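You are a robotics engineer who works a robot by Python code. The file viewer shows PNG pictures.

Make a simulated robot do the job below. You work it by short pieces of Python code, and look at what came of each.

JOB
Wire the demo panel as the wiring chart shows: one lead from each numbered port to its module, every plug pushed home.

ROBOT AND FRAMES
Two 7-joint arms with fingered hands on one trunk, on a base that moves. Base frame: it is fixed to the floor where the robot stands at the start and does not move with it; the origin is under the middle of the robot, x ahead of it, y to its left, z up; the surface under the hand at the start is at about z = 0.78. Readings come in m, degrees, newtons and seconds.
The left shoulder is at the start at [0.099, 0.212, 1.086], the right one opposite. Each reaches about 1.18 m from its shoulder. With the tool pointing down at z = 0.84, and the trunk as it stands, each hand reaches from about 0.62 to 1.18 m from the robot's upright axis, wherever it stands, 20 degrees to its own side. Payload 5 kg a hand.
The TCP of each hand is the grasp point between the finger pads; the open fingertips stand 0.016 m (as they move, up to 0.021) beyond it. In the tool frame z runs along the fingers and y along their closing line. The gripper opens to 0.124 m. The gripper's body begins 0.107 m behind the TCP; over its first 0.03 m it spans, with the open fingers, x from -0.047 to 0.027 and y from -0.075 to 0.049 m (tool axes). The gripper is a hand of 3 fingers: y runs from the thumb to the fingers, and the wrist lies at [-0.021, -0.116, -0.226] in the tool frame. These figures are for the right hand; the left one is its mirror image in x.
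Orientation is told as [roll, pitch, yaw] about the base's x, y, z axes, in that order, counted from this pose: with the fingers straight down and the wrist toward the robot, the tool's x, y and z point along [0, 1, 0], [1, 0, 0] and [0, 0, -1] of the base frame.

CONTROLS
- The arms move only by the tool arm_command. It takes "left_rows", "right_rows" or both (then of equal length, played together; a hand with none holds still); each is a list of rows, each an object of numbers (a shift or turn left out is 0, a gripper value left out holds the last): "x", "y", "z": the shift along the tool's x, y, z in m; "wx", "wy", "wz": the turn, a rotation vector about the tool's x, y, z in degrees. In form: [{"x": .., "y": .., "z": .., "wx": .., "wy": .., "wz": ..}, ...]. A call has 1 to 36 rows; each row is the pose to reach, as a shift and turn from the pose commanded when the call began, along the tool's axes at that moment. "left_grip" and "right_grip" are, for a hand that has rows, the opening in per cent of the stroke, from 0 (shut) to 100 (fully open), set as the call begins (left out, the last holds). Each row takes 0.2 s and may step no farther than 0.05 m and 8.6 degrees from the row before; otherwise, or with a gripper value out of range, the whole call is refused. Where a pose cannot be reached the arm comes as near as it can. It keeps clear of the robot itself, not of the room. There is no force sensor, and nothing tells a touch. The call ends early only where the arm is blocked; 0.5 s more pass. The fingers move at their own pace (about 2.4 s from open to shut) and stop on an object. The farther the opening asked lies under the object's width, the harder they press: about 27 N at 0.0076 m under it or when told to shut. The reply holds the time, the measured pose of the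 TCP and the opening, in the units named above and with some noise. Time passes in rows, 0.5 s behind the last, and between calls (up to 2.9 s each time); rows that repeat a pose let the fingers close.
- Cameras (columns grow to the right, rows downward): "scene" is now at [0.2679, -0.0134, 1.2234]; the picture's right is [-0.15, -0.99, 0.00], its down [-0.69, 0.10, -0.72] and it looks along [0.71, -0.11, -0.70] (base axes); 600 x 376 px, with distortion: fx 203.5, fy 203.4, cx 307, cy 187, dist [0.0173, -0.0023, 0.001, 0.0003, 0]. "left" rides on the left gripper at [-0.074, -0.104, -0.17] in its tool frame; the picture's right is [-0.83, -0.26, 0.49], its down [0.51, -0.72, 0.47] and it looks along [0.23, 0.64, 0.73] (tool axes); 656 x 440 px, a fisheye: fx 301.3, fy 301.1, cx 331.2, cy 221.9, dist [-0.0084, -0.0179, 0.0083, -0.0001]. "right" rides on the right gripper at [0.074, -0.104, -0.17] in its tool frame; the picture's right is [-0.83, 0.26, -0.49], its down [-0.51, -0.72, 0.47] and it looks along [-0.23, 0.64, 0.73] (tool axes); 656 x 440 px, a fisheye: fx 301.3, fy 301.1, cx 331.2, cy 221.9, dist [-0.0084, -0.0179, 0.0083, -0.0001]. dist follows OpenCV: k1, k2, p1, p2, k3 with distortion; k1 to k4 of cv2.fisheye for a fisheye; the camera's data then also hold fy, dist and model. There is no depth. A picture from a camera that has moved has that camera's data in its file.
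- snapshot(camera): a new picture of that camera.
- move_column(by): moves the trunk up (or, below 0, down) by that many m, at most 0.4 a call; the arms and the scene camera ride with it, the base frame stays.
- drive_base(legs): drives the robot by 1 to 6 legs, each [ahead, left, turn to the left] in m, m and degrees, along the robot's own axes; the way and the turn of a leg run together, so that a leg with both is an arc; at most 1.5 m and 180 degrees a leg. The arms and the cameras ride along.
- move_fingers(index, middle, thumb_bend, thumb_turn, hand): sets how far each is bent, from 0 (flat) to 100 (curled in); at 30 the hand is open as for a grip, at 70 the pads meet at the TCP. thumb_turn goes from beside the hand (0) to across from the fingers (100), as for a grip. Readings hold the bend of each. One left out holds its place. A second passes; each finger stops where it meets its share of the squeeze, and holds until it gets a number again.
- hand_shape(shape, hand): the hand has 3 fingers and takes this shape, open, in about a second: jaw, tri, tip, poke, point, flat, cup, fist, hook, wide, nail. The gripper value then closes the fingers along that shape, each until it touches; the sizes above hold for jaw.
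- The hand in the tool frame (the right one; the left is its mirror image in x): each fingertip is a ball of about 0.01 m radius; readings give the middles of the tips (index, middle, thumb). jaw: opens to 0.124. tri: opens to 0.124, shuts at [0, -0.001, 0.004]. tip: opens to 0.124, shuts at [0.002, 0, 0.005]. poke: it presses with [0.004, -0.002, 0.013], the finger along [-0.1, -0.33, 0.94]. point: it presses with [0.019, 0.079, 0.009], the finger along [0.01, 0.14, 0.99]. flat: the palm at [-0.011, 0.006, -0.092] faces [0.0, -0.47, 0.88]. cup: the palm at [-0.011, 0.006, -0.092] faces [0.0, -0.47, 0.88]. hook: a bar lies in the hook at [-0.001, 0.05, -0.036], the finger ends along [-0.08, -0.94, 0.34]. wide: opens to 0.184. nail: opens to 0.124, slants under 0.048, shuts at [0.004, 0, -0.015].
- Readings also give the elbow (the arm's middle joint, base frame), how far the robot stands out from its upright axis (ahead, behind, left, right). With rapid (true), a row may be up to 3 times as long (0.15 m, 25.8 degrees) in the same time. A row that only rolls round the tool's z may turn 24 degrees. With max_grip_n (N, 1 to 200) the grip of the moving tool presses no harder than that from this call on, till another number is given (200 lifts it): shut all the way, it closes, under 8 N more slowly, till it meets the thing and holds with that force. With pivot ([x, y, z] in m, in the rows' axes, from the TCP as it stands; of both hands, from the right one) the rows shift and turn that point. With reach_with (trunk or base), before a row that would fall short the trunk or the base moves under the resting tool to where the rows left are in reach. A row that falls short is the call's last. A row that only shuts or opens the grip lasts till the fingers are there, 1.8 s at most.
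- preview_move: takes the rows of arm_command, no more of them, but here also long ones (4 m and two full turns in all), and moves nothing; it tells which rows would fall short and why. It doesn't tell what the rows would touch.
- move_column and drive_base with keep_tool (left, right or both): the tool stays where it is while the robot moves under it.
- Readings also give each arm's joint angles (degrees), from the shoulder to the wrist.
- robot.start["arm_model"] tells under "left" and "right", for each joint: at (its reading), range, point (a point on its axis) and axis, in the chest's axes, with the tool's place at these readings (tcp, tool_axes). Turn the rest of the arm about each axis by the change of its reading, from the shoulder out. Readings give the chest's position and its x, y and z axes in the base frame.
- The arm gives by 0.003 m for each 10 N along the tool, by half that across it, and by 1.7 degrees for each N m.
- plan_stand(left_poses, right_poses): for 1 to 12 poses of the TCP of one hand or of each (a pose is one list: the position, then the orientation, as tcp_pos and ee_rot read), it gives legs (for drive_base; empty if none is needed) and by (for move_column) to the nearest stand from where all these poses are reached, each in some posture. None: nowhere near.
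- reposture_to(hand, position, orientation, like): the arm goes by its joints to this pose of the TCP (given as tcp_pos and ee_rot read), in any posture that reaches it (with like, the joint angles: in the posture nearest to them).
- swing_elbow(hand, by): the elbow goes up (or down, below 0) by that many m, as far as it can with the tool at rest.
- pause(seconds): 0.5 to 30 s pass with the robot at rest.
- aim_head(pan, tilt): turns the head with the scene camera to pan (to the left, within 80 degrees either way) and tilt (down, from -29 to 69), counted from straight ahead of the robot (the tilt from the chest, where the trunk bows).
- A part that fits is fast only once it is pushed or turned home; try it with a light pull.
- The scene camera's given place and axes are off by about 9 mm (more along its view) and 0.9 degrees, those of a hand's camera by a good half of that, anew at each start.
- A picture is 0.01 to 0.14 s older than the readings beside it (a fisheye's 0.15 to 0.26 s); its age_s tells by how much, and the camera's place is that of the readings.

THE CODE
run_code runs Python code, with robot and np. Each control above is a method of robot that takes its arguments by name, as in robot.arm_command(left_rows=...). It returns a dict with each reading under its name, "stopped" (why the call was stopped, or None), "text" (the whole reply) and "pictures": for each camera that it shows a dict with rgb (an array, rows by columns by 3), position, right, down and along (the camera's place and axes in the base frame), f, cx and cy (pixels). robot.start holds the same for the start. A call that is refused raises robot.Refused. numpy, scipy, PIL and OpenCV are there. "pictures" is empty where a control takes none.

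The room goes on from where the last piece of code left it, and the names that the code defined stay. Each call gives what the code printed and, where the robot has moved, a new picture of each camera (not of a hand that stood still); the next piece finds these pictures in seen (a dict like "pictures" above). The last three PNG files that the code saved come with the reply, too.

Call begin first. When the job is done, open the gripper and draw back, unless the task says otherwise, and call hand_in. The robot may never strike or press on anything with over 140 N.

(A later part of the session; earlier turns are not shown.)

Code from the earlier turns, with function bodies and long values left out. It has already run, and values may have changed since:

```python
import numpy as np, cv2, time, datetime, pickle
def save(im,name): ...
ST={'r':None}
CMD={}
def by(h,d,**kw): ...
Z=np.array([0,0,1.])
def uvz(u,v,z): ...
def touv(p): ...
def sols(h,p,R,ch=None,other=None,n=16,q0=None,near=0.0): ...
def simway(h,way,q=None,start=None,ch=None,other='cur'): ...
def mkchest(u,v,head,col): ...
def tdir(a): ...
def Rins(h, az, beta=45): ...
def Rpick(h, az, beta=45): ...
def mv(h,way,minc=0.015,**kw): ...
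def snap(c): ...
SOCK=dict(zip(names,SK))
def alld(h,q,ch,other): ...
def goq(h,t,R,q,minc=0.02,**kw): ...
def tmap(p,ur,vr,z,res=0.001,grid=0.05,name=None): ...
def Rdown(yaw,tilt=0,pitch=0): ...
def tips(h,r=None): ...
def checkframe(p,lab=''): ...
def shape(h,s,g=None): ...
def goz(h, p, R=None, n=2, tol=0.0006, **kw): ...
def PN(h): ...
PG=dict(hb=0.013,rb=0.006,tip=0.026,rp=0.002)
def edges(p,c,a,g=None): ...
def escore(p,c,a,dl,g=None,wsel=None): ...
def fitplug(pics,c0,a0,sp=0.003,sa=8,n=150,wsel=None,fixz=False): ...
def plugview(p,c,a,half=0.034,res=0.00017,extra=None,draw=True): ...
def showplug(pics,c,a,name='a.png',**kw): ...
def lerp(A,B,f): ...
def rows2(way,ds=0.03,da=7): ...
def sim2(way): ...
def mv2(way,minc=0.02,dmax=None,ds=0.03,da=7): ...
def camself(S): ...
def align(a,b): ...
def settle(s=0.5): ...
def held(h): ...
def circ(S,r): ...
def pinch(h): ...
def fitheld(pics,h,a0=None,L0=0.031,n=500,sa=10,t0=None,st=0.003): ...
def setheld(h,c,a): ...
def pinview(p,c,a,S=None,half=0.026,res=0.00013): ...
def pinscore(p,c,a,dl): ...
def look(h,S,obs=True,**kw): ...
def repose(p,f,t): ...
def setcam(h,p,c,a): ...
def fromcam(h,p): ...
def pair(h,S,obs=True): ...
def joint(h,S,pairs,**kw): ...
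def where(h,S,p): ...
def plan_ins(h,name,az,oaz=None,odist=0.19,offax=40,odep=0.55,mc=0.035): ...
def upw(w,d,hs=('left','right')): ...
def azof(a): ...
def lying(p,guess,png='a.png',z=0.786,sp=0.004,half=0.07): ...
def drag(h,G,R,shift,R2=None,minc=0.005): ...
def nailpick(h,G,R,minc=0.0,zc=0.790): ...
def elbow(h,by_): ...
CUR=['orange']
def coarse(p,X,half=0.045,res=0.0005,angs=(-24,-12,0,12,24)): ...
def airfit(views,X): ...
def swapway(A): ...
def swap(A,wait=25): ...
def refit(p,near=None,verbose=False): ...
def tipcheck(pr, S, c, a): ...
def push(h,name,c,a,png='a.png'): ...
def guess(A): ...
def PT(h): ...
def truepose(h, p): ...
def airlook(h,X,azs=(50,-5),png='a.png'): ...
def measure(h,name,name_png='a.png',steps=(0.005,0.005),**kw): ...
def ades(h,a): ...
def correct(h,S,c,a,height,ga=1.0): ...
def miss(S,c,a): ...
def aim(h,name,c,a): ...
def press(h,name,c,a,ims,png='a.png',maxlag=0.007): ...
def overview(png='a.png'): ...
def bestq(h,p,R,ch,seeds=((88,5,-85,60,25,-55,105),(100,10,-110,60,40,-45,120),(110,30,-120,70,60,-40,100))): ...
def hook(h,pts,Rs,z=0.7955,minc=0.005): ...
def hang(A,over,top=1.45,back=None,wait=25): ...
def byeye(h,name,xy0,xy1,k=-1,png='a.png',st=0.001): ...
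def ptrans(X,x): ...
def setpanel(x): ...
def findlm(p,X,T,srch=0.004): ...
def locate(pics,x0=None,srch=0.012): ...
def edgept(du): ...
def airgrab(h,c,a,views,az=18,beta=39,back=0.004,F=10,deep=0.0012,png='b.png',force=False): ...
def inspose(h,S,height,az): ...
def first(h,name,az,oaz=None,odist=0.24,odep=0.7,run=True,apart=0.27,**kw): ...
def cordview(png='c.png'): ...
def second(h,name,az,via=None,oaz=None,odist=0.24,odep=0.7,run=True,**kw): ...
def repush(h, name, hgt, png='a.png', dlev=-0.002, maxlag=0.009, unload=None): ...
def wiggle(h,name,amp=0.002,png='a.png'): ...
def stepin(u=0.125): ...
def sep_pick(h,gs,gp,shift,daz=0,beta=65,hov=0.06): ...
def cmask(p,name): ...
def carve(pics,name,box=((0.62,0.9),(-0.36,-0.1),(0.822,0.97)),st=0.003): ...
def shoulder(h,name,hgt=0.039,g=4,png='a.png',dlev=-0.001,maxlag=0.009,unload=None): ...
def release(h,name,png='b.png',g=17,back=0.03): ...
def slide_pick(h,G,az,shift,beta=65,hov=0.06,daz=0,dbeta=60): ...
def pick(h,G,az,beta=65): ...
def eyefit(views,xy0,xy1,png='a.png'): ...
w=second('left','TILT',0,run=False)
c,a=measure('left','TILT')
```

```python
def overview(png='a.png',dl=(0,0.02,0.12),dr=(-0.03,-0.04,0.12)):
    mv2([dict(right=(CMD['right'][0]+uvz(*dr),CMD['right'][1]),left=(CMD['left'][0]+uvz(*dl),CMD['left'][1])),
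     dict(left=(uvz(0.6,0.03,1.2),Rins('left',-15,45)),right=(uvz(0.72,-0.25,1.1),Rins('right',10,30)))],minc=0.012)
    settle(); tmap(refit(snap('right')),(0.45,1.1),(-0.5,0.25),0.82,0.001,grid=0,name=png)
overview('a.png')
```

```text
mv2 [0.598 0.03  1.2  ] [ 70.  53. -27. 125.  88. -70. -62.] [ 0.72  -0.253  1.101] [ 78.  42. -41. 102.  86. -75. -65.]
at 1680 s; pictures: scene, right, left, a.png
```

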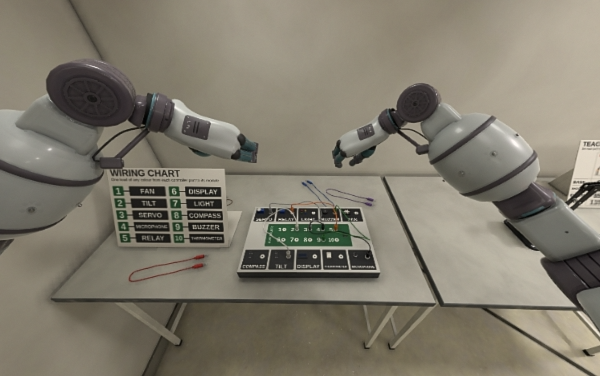

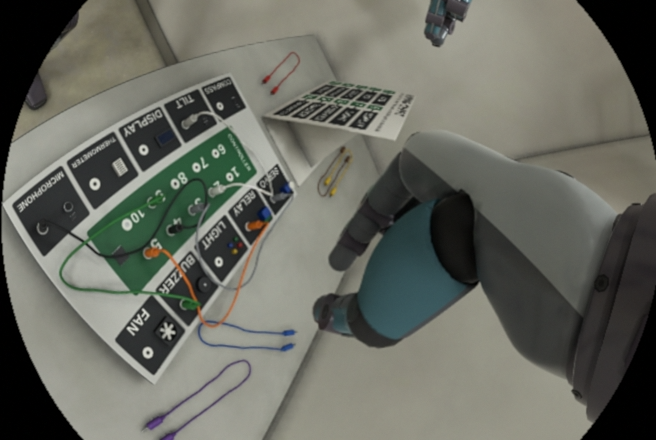

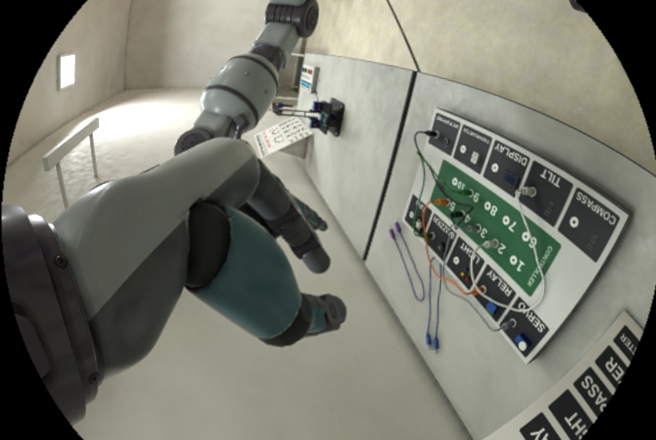

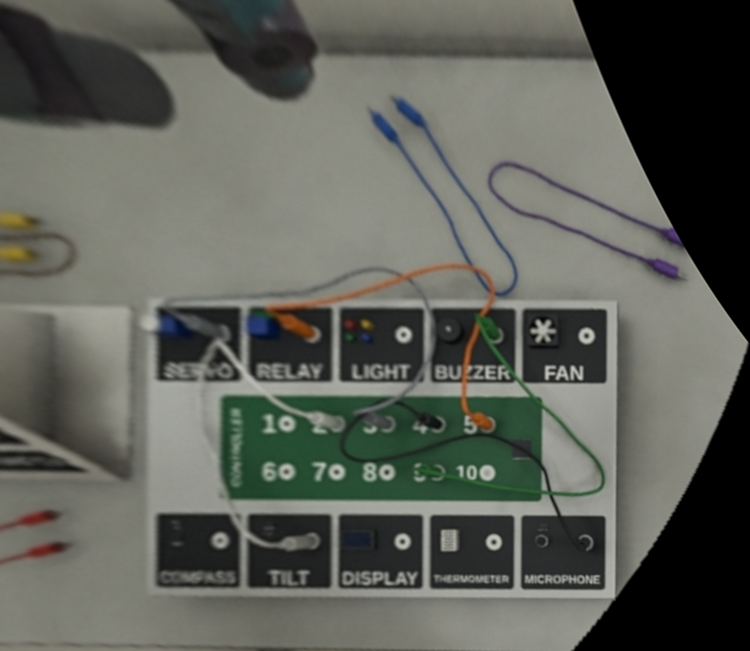

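```python
CUR[0]='blue'
tmap(refit(snap('right')),(0.8,1.1),(-0.5,0.05),0.786,0.0006,grid=0.05,name='a.png')
ch=mkchest(0.125,-0.118,0,0.21)
for az in (35,50,65):
  for beta in (65,80):
    R=Rpick('right',az,beta)
    print(az,beta,[o[1:] for o in sols('right',uvz(1.0,-0.12,0.79)-R@PN('right'),R,ch=ch,n=12)[:2]])
```

```text
35 65 [(0.014, 'panel:bulge1', 35, array([ 71.,  15., -68.,  74.,   8., -80., 120.])), (0.031, 'panel:wrist', 6, array([  83.,   17.,  -89.,   74., -158.,   77.,  -47.]))]
35 80 [(0.066, 'table:thumbb', 28, array([ 102.,    8., -119.,   65.,   56.,  -72.,  133.])), (0.066, 'table:thumbb', 6, array([ 112.,   -0., -141.,   65., -106.,   59.,  -41.]))]
50 65 [(-0.039, 'panel:bulge1', 28, array([ 52.,   5., -33.,  77.,  -9., -70.,  82.])), (-0.048, 'panel:bulge1', 18, array([ 48.,  -5., -18.,  77., -18., -67.,  70.]))]
50 80 [(0.049, 'panel:bulge2', 36, array([ 79.,  15., -77.,  70.,  22., -79., 102.])), (0.059, 'panel:bulge2', 11, array([  83.,   16.,  -84.,   70., -153.,   77.,  -74.]))]
65 65 [(0.034, 'panel:wrist', 11, array([  86.,   25.,  -93.,   77., -153.,   52.,  -69.])), (0.034, 'panel:wrist', 8, array([  80.,   25.,  -83.,   77., -156.,   54.,  -76.]))]
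65 80 [(0.046, 'panel:bulge2', 42, array([ 77.,  19., -74.,  73.,  23., -70.,  88.])), (0.049, 'panel:bulge2', 9, array([  78.,   19.,  -77.,   73., -155.,   69.,  -91.]))]
at 1680 s; pictures: a.png
```

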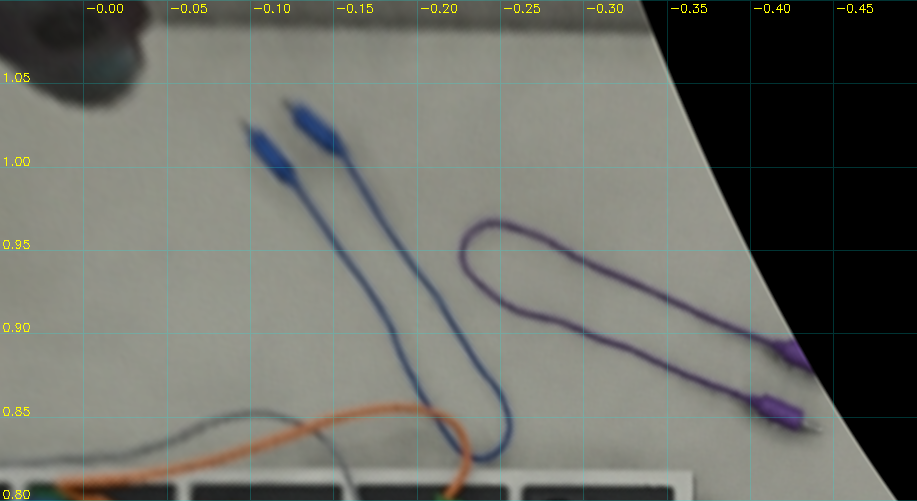

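```python
mv('right',(uvz(0.75,-0.20,1.12),Rdown(20)),quiet=True,minc=0.005)
stepin()
G=uvz(1.006,-0.113,0.786)
way=[(G+0.2*Z-0.05*tdir(50),Rpick('right',60,76))]
print(simway('right',way))
mv('right',way,quiet=True,minc=0.01)
dz=1.16-ST['r']['right_elbow'][2]; print(dz)
if dz>0.02: elbow('right',dz)
way=[(G+0.11*Z-0.05*tdir(50),Rpick('right',52,74))]
print(simway('right',way+[(G+0.012*Z,Rpick('right',50,72))]))
mv('right',way,quiet=True,minc=0.01)
settle(); A=snap('right')
(Gs,azs),(Gp,azp)=lying(A,[(1.006,-0.113,42),(1.022,-0.139,48)],png='b.png',sp=0.004,half=0.08)
```

```text
elbow [0.269 0.453 1.112] [ 69.5  50.3 -16.1 139.7  84.3 -73.5 -52.3] [ 0.5 -0.6 -1.4]
base [ 0.128 -0.122 -0.2  ]
{'clear': 0.094, 'what': 'camself:cam', 'ikerr': np.float64(0.0), 'jm': 20, 'q': array([ 73.,  18., -46.,  93.,  17., -95.,  76.])}
0.13359999999999994
elbow [ 0.596 -0.532  1.158] [ 92.   28.  -74.6  93.1  35.5 -84.9  95.7] [ 1.1 -1.  -0.2]
{'clear': 0.062, 'what': 'panel:bulge2', 'ikerr': np.float64(0.0), 'jm': 31, 'q': array([ 82.,  18., -79.,  75.,  22., -74., 110.])}
plug [ 1.0063 -0.1131  0.786 ] 41.4 4.9
plug [ 1.0221 -0.1402  0.786 ] 48.7 4.8
at 1692 s; pictures: scene, right, left, b.png
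```

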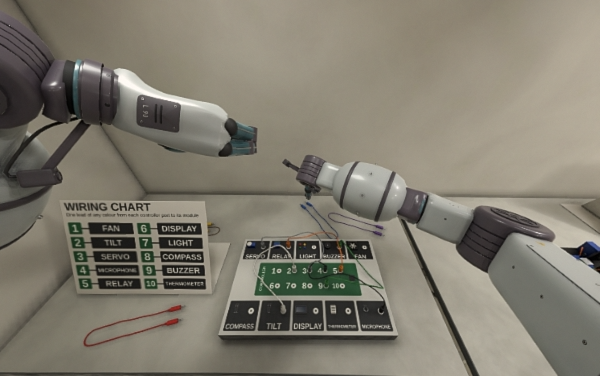

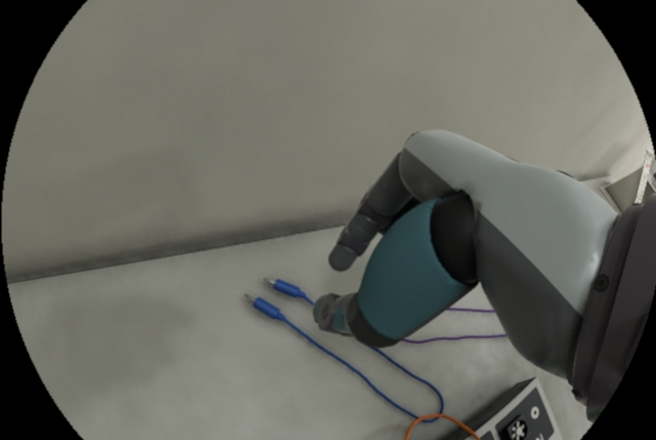

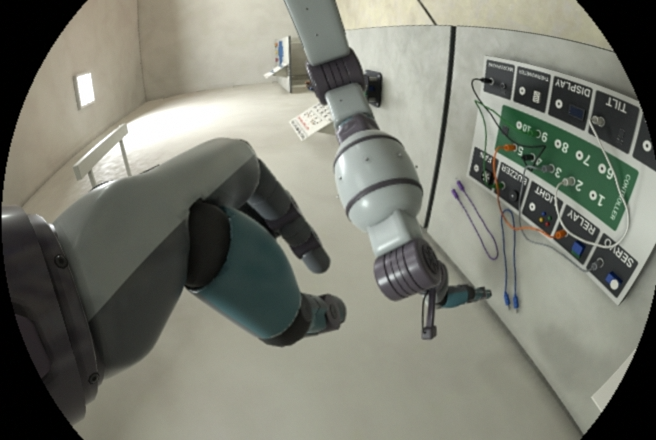

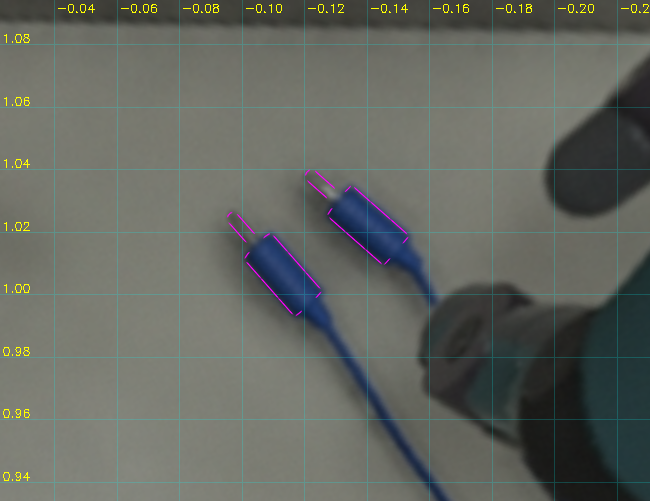

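```python
sh=uvz(-0.012,0.095,0)
drag('right',Gs+0.002*tdir(135),Rpick('right',47,72),sh,R2=Rpick('right',72,66))
G2=Gs+sh
mv('right',(G2+0.09*Z-0.06*tdir(70),Rpick('right',70,68)),quiet=True,minc=0.005); settle()
g=touv(G2); (G3,az3),=lying(snap('right'),[(g[0],g[1],65)],png='b.png',sp=0.005,half=0.08)
```

```text
drag w 0.0086 z 0.797
plug [ 0.9923 -0.0184  0.786 ] 59.3 0.1
at 1705 s; pictures: scene, right, b.png
```

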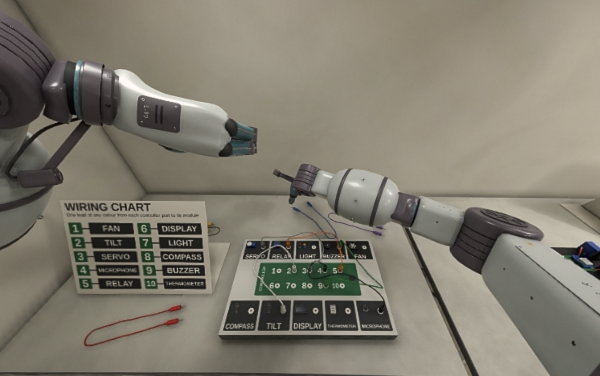

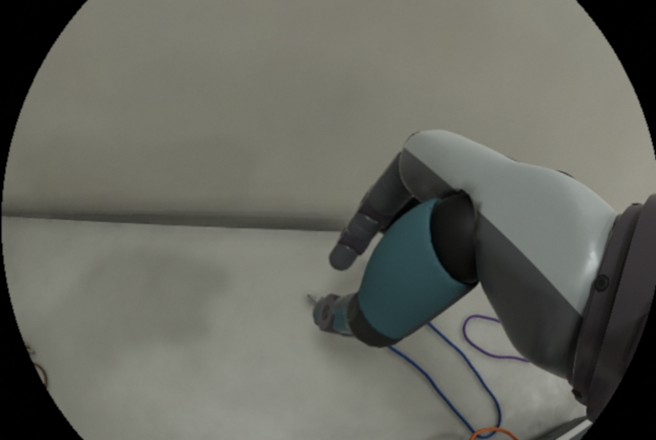

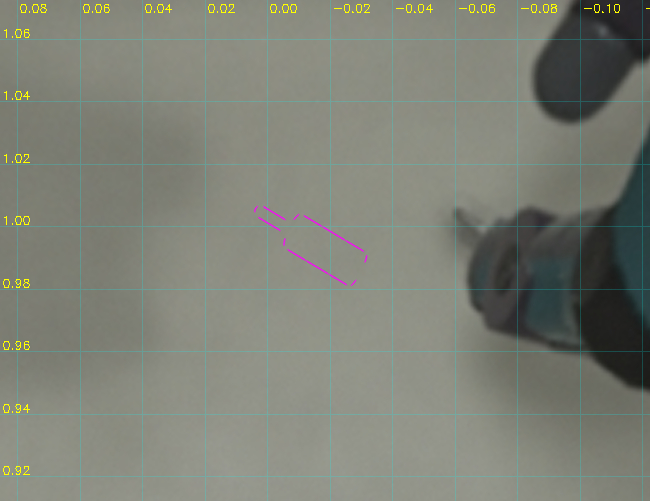

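```python
G2=uvz(0.985,-0.078,0.786)
mv('right',(G2+0.10*Z-0.06*tdir(50),Rpick('right',55,72)),quiet=True,minc=0.005); settle()
(G3,az3),_=lying(snap('right'),[(0.985,-0.078,42),(1.022,-0.14,48)],png='b.png',sp=0.005,half=0.08)
```

```text
plug [ 0.9902 -0.0812  0.786 ] 54.7 5.1
plug [ 1.0239 -0.1437  0.786 ] 34.7 5.3
at 1707 s; pictures: scene, right, b.png
```

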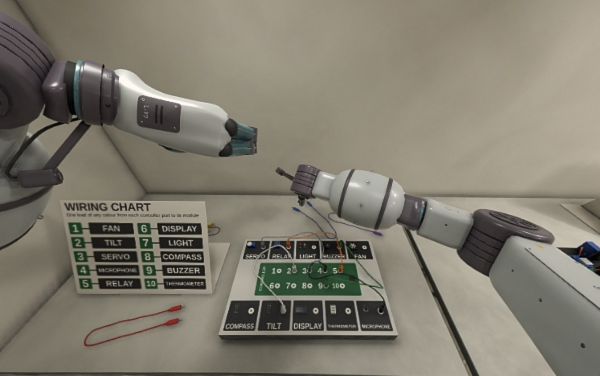

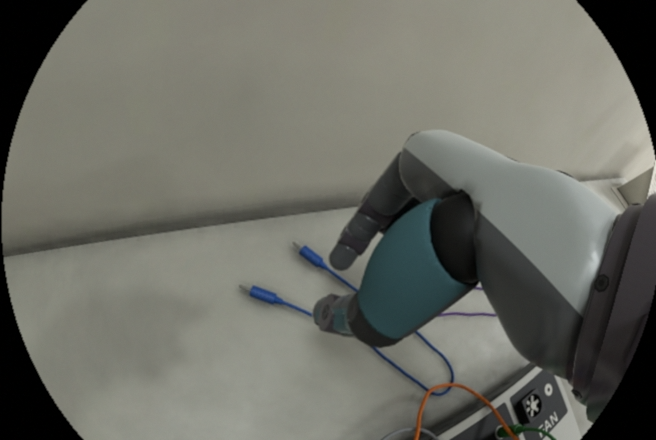

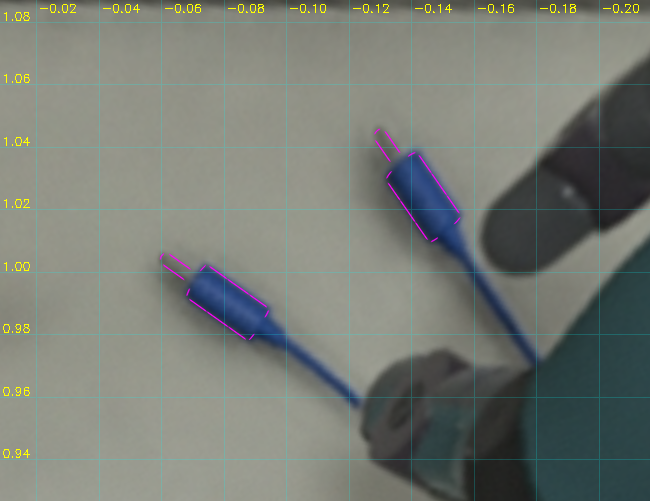

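```python
G3,az3=slide_pick('right',G3,az3,0.022*tdir(140),beta=70,dbeta=68)
pick('right',G3,az3,beta=68)
```

```text
drag w 0.0085 z 0.7989
plug [ 0.9765 -0.0684  0.786 ] 55.0 5.1
tips [[0.9943, -0.0791, 0.7916], [0.9589, -0.0565, 0.7939]]
pick w 0.0067 0.0061 [[0.0064, 0.011, -0.0138], [0.0029, -0.0154, -0.0172]]
at 1729 s; pictures: scene, right, b.png
```

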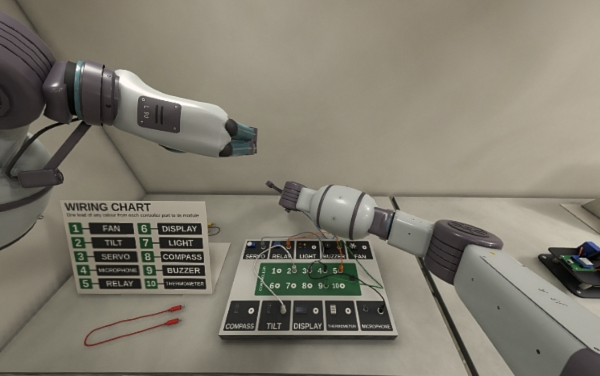

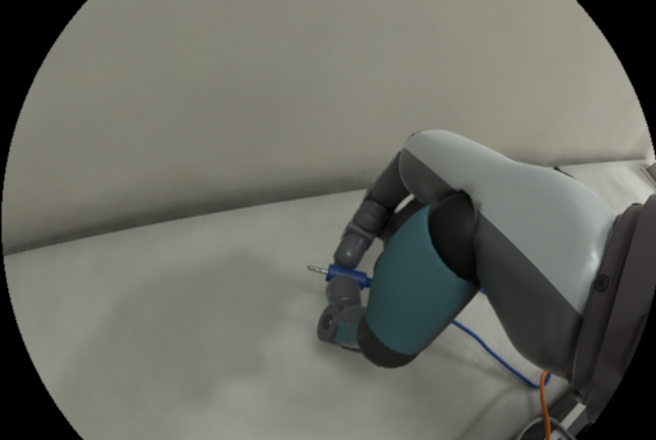

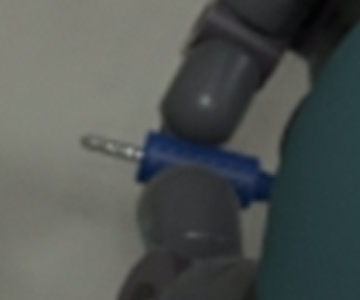

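```python
mv('right',(uvz(0.99,0.04,0.86),Rpick('right',65,64)),ds=0.012,quiet=True,minc=0.01)
save(snap('left')['rgb'],'c.png')
X=hang('right',(0.94,0.03),back=-0.04)
print(ST['r']['right_fingertips'][::2])
c,a,views=airlook('left',X)
```

```text
base [-0.044 -0.11  -0.5  ]
[[0.0061, 0.0106, -0.014], [0.0032, -0.0141, -0.0173]]
hang [ 0.7171 -0.1242  0.9988] [ 0.008  0.006 -1.   ] 7.57 coarse [1.9, 1.8] [array([-0.1,  0. ]), array([0.1, 0. ])] moved [ 6.  3. -3.]
at 1788 s; pictures: scene, right, left, c.png, a.png
```

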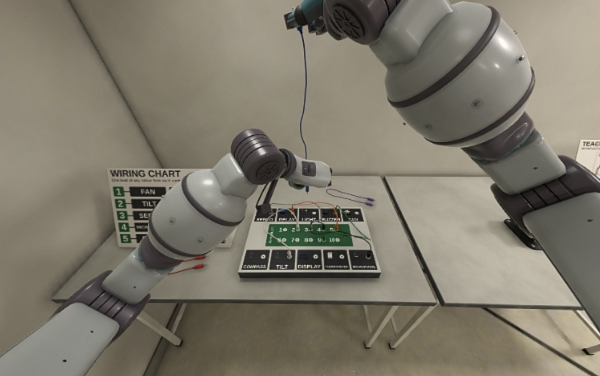

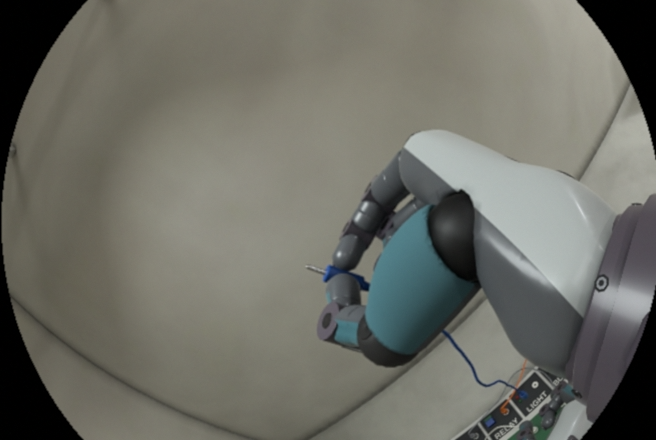

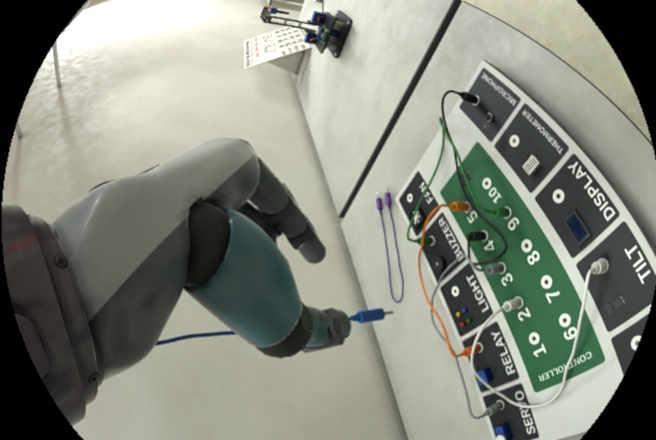

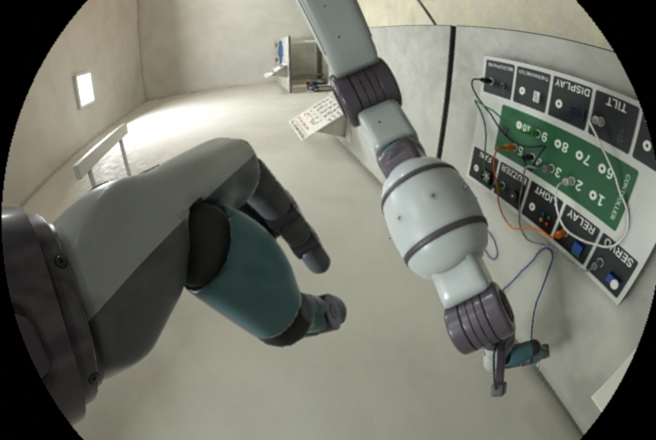

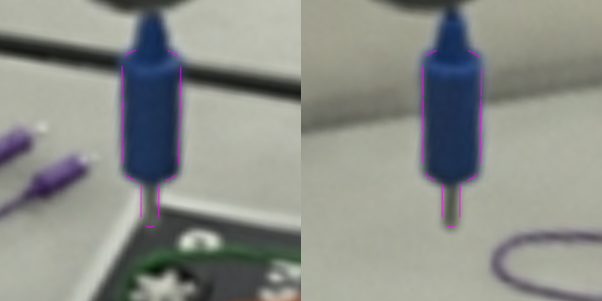

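```python
def holding(h):
    f=np.array(ST['r'][h+'_fingertips']); assert f[0,1]-f[2,1]>0.022, 'empty pinch '+h
airgrab('left',c,a,views); holding('left')
X=swap('right')
c,a,views=airlook('right',X)
```

```text
grab left beta 39 seen off [-0.4 -0.6  0.5] err [ 0.5  0.6 -0.2] [[-0.0043, 0.011, 0.0061], [-0.0007, -0.0171, 0.0038]]
mv2 [ 0.74  -0.11   1.411] [ 102.   18.  -30.   67.  118. -102. -118.] [ 0.731 -0.139  1.009] [  66.   33.  -39.   95.   97.  -65. -115.]
widths 0.0037 0.003
guess [ 0.728 -0.127  1.01 ] [ 0.72  -0.121  1.016] 0.5
hang [ 0.7173 -0.1312  1.0228] [-0.249  0.074 -0.966] 6.15 coarse [1.5, 1.4] [array([-0.8, -0.3]), array([ 0.9, -0.1])] moved [-11.  -4.  13.]
at 1846 s; pictures: scene, right, left, b.png, a.png
```

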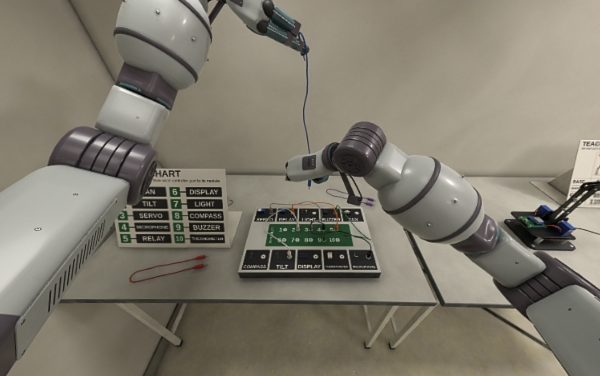

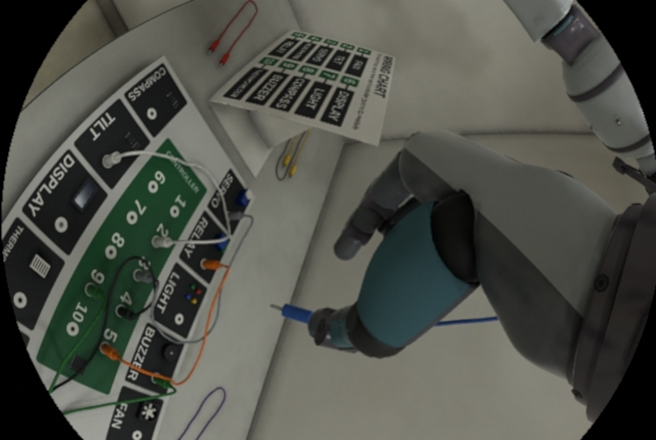

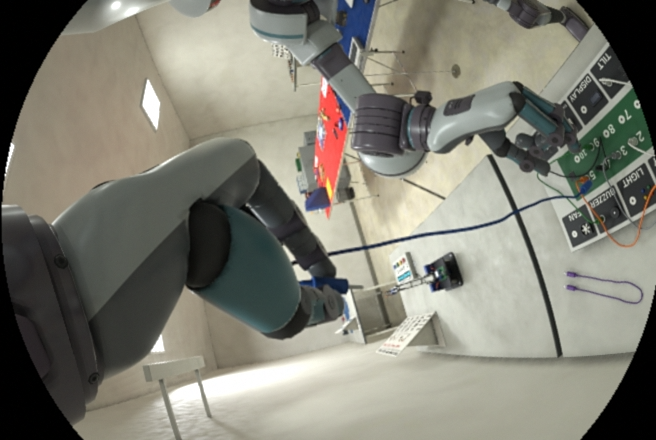

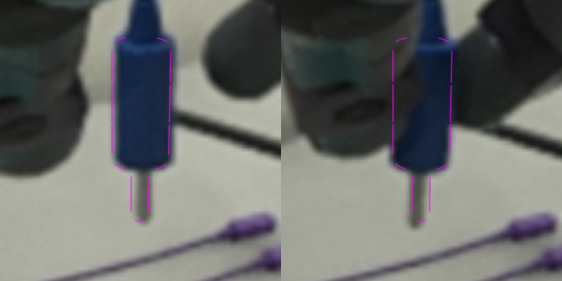

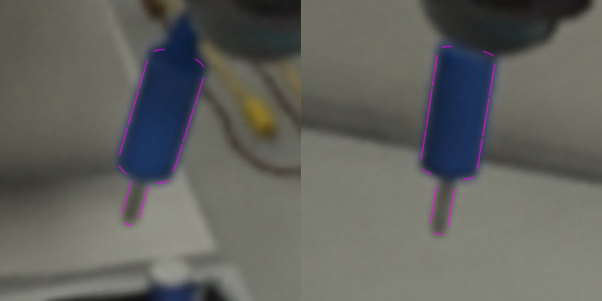

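```python
airgrab('right',c,a,views,az=18); holding('right')
w=first('right','LIGHT',15,run=False)
for x in w: print({k:touv(v[0]).round(3).tolist() for k,v in x.items()})
mv2(w[:3],dmax=0.42,minc=0.008)
cordview('a.png')
```

```text
grab right beta 47 seen off [0.  0.2 0.5] err [ 0.1 -0.5  0.2] [[0.003, 0.0124, 0.005], [-0.0003, -0.0141, 0.0029]]
ins [ 61.  32. -43.  89.  85. -49. -93.] 0.0 {'table': (0.092, 'cam'), 'panel': (0.029, 'bulge2'), 'camself': (0.057, 'cam')}
view left cost 0.002 dist 0.244 dir [ 0.52 -0.64 -0.57] incam [0.65 0.02 0.76] clear 0.035 [ 59.  31. -41.  94.  62. -23. -54.]
obs tcp [ 0.831 -0.09   0.983]
{'clear': 0.015, 'what': 'left camself:cam row 3', 'ikerr': 0.0002, 'jm': {'left': 15, 'right': 37}, 'dmax': 0.353, 'ql': [55.0, 25.0, -32.0, 94.0, 62.0, -29.0, -62.0], 'qr': [61.0, 32.0, -44.0, 89.0, 86.0, -49.0, -93.0]}
{'left': [0.72, 0.02, 1.22], 'right': [0.72, -0.24, 1.08]}
{'left': [0.848, 0.039, 1.08], 'right': [0.848, -0.281, 1.06]}
{'right': [0.766, -0.153, 0.995], 'left': [0.831, -0.04, 1.073]}
{'right': [0.766, -0.153, 0.885], 'left': [0.831, -0.09, 0.983]}
mv2 [ 0.831 -0.04   1.072] [ 58.  30. -28.  99.  65. -36. -58.] [ 0.767 -0.154  0.996] [ 67.  34. -42.  95.  85. -54. -83.]
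at 1859 s; pictures: scene, right, left, b.png, a.png
```

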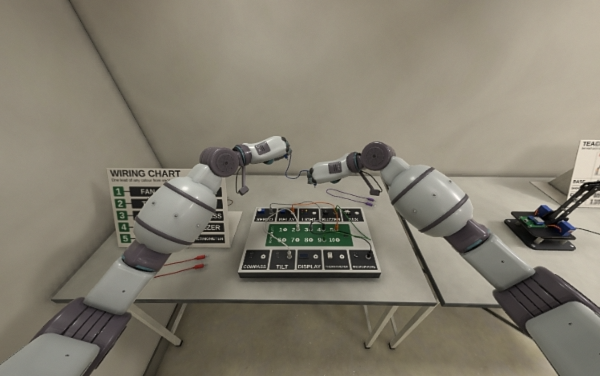

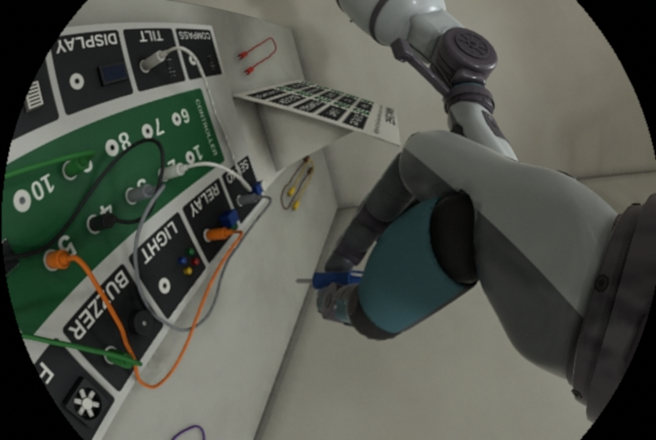

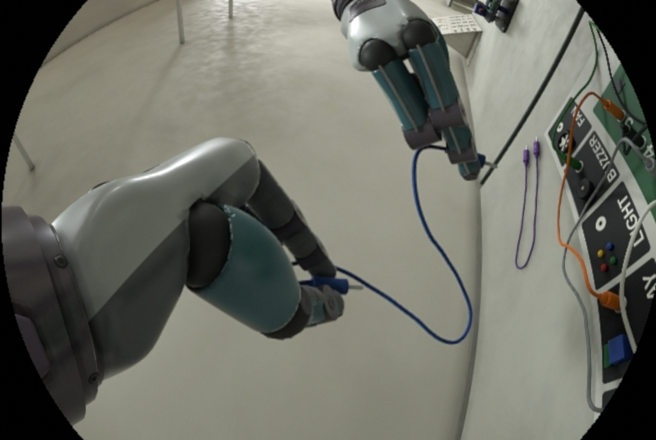

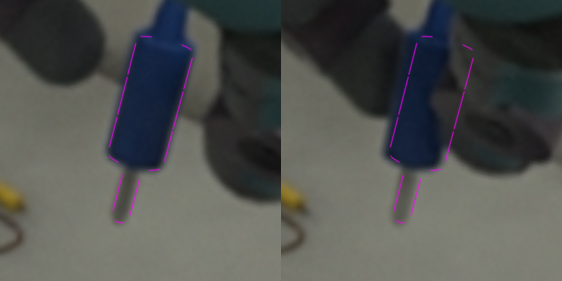

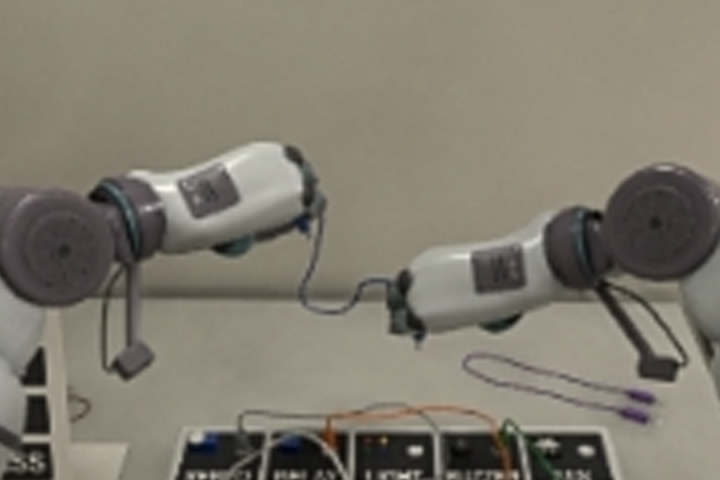

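```python
mv2(w[3:],dmax=0.42,minc=0.008)
c,a=measure('right','LIGHT')
```

```text
mv2 [ 0.831 -0.088  0.983] [ 54.  25. -32.  94.  63. -29. -63.] [ 0.764 -0.152  0.886] [ 61.  32. -43.  89.  86. -49. -93.]
pin [-3.8  0.8 21.1] axis [-0.118  0.052 -0.992] s 4.3 [ 0.2  0.7  0.7  0.8 -0.5] a_tool [ 0.75 -0.08  0.66]
[[0.0033, 0.0108, 0.005], [0.0003, -0.0153, 0.0025]] 0.0098
at 1863 s; pictures: scene, right, left, a.png
```

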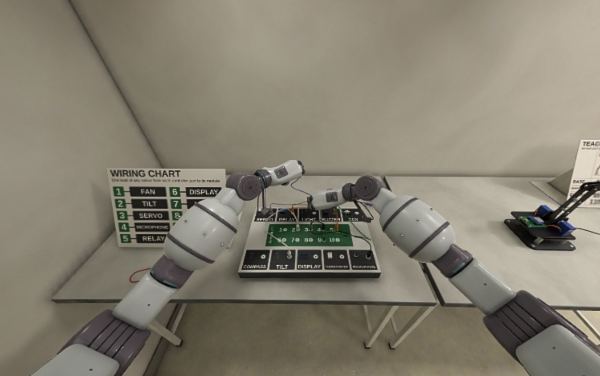

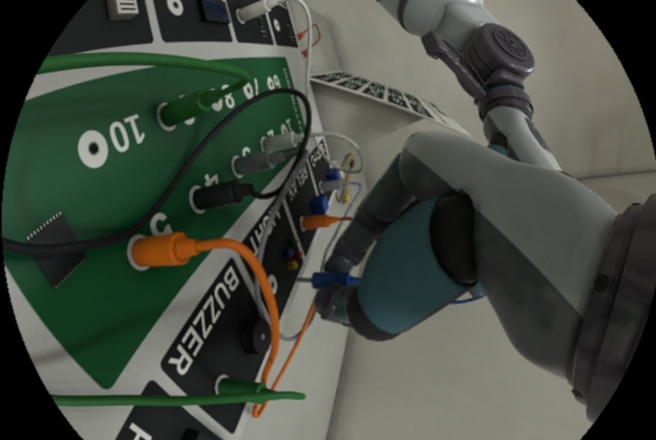

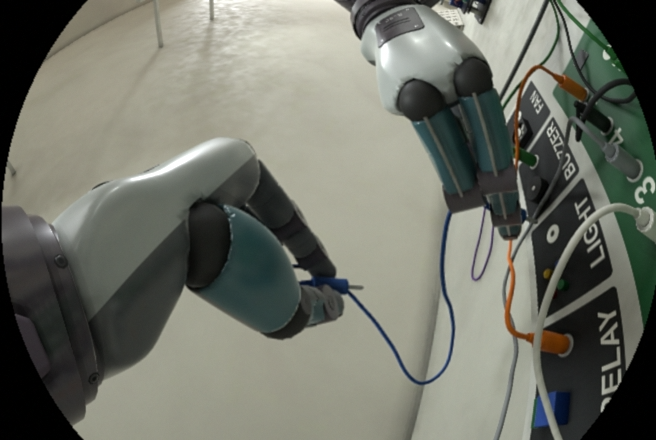

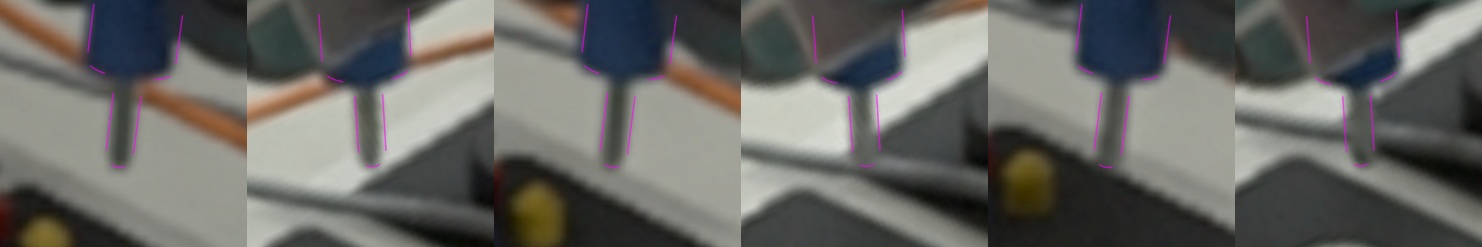

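```python
push('right','LIGHT',c,a)
```

```text
tip [1.1 0.1 0.3] seen [(-4.3, -0.02), (1.3, 0.49)] fix [0.2 0.1] axis [-0.1  -0.03 -0.99]
tip [-0.1  0.4  0.5] seen [(-2.4, -0.02), (1.0, 0.52)] fix [0.5 0.4] axis [-0.09 -0.02 -1.  ]
tip [-0.6 -0.6  1.4] seen [(-0.1, -0.01), (-0.9, 0.41)] fix [-0.1 -0.1] axis [-0.08 -0.02 -1.  ]
NOT PRESSED
at 1869 s; pictures: scene, right, a.png
```

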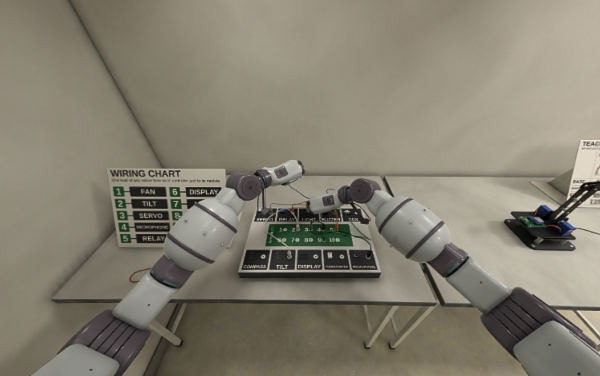

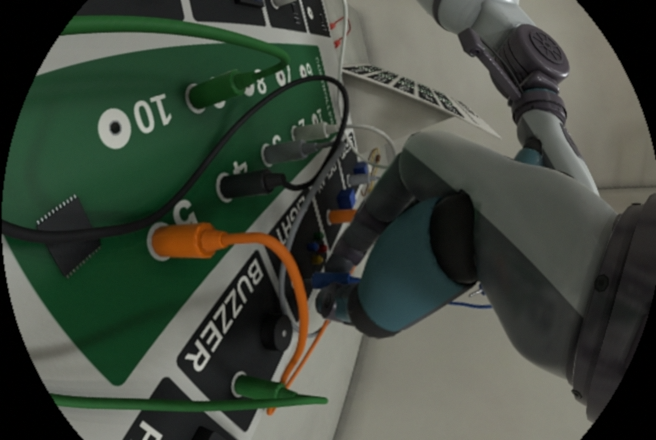

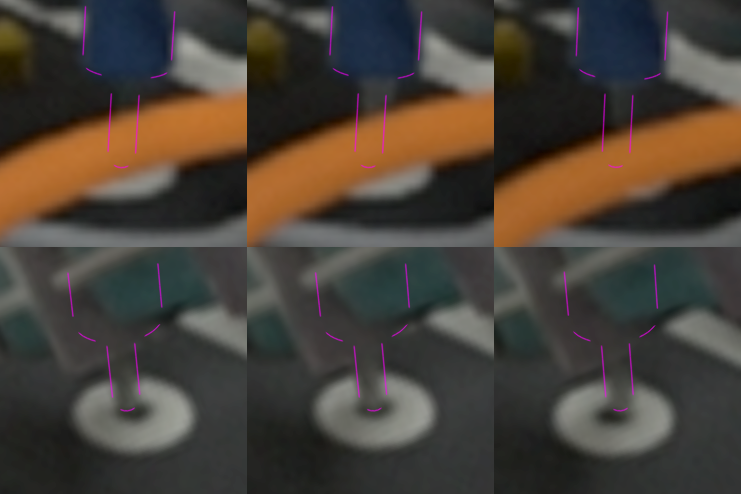

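```python
h='right'; S=SOCK['LIGHT']
pr=pair(h,S); c,a=fromcam(h,pr[0]); print(touv(c+PG['tip']*a-S)*1000)
e=miss(S,c,a); print(e*1000)
by(h,-0.8*np.r_[e,0],hold=1,quiet=True)
pr=pair(h,S); c,a=fromcam(h,pr[0]); print((touv(c+PG['tip']*a-S)*1000).round(1),(miss(S,c,a)*1000).round(1))
save(np.hstack([pinview(p,c,a,S,half=0.016,res=0.0001) for p in pr]),'a.png')
```

```text
[-0.74799226 -0.58671117  1.48758074]
[-1.07573783 -0.37493288]
[0.7 0.7 1.5] [0.7 0.5]
at 1871 s; pictures: scene, a.png
```

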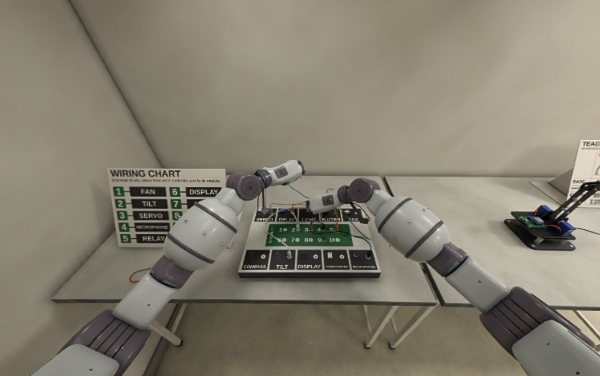

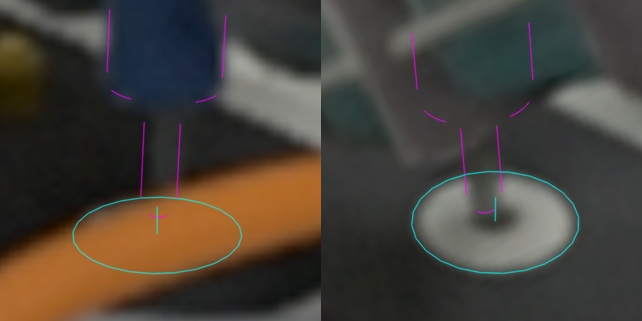

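```python
for k in range(4):
    e=miss(S,c,a)
    if np.linalg.norm(e)<0.0006: break
    by(h,-0.5*np.r_[e,0],hold=1,quiet=True)
    pr=pair(h,S); c,a=fromcam(h,pr[0]); print((touv(c+PG['tip']*a-S)*1000).round(1),(miss(S,c,a)*1000).round(1))
ims=[np.vstack([pinview(p,c,a,half=0.016) for p in pr])]
if np.linalg.norm(miss(S,c,a))<0.0008: press(h,'LIGHT',c,a,ims)
else: save(ims[0],'a.png')
```

```text
[0.3 0.5 1.4] [0.2 0.4]
swung [-2.4 -0.9  0. ] [ 0.2 -0.4 -2.5]
[([-0.4, -0.3, -4.2], 0.8, 0.0002), ([-0.7, 0.0, -7.7], 2.3, 0.0002), ([0.2, 0.3, -10.0], 5.0, -0.0004), ([0.5, 0.4, -11.5], 7.5, -0.0004), ([1.4, 0.2, -14.8], 7.2, 0.0007), ([0.7, 0.2, -15.9], 8.1, -0.0016), ([0.7, 0.3, -16.1], 9.9, -0.0016)] 0.0082
at 1885 s; pictures: scene, right, a.png
```

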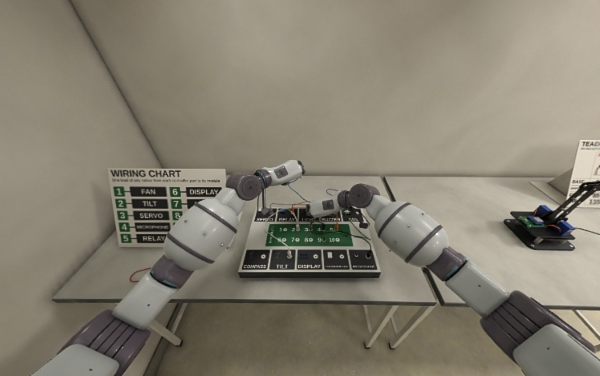

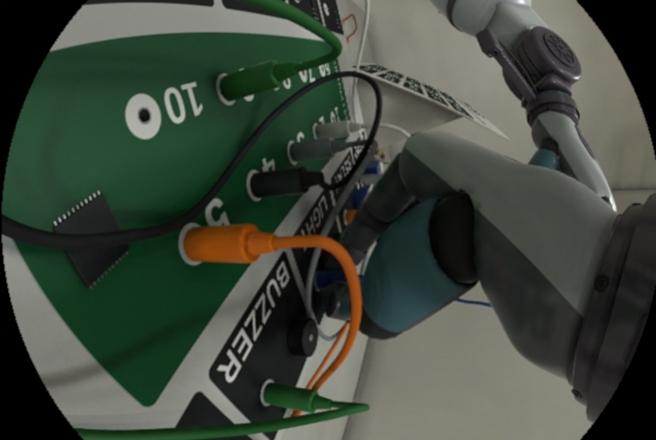

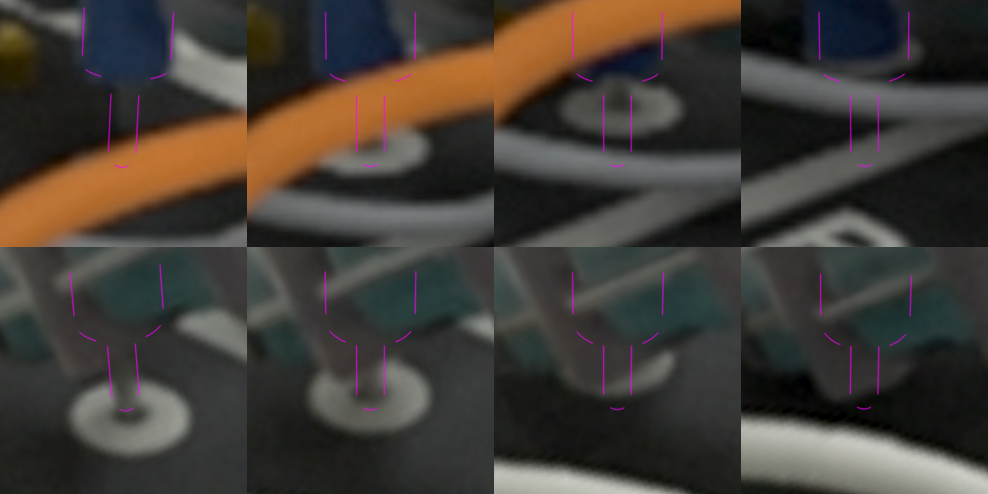

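```python
release('right','LIGHT',back=0.018)
w=second('left','7',0,run=False)
for x in w: print({k:touv(v[0]).round(3).tolist() for k,v in x.items()})
save(snap('left')['rgb'],'c.png')
```

```text
seat LIGHT [-0.2  0.3 12.8] [ 0.014 -0.018 -1.   ] 4.1
ins [ 45.  36. -38. 117.  51. -50. -53.] 0.0 {'table': (0.101, 'bulge1'), 'panel': (0.056, 'flange'), 'camself': (0.059, 'cam')}
view right cost 0.000 dist 0.240 dir [ 0.35  0.74 -0.58] incam [-0.64 -0.01  0.77] clear 0.041 [ 55.  40. -44. 106.  76. -24. -58.]
obs tcp [ 0.721 -0.144  0.965]
{'clear': 0.039, 'what': 'right camself:cam row 10', 'ikerr': 0.0, 'jm': {'left': 23, 'right': 33}, 'dmax': 0.255, 'ql': [45.0, 36.0, -38.0, 117.0, 51.0, -50.0, -53.0], 'qr': [51.0, 36.0, -37.0, 106.0, 75.0, -30.0, -61.0]}
{'right': [0.719, -0.223, 1.08]}
{'left': [0.627, -0.087, 0.956]}
{'left': [0.627, -0.087, 0.886]}
{'right': [0.721, -0.144, 1.08]}
{'left': [0.627, -0.087, 0.886], 'right': [0.721, -0.144, 0.965]}
at 1890 s; pictures: scene, right, b.png, c.png
```

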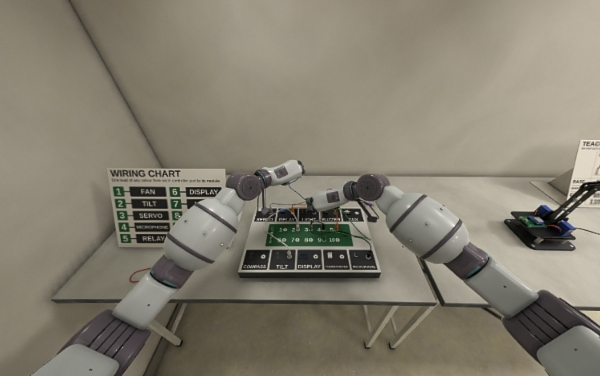

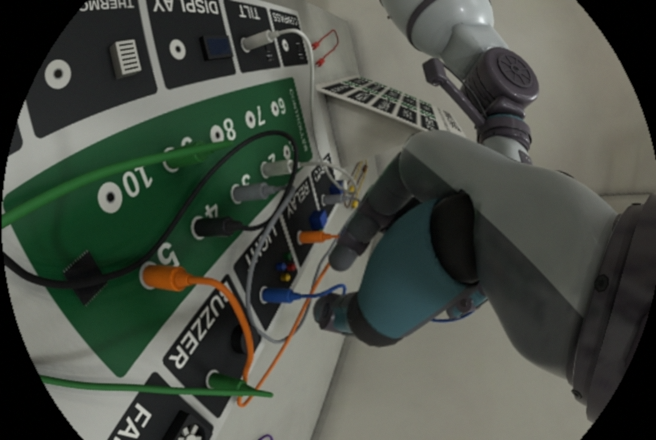

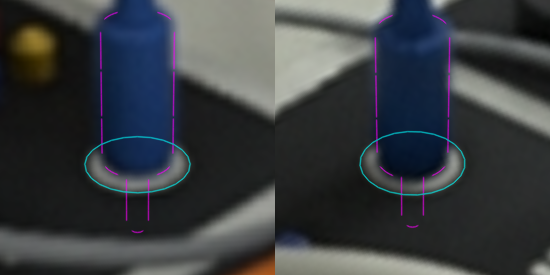

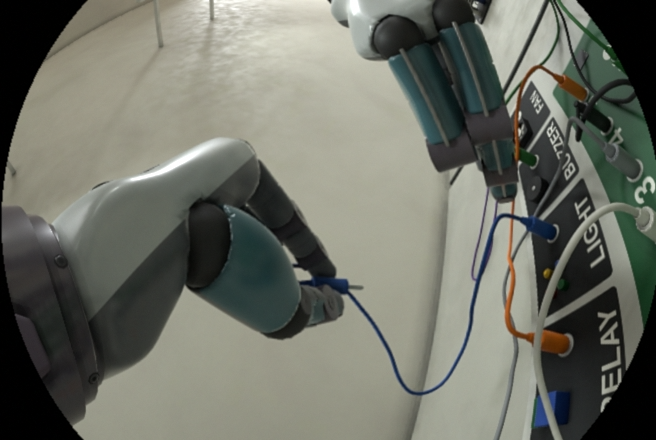

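```python
mv2(w[:3],minc=0.01,ds=0.025)
cordview('a.png')
```

```text
mv2 [ 0.627 -0.086  0.885] [ 44.  36. -38. 117.  51. -49. -53.] [ 0.719 -0.225  1.079] [ 70.  44. -39. 106.  86. -61. -77.]
at 1895 s; pictures: scene, right, left, a.png
```

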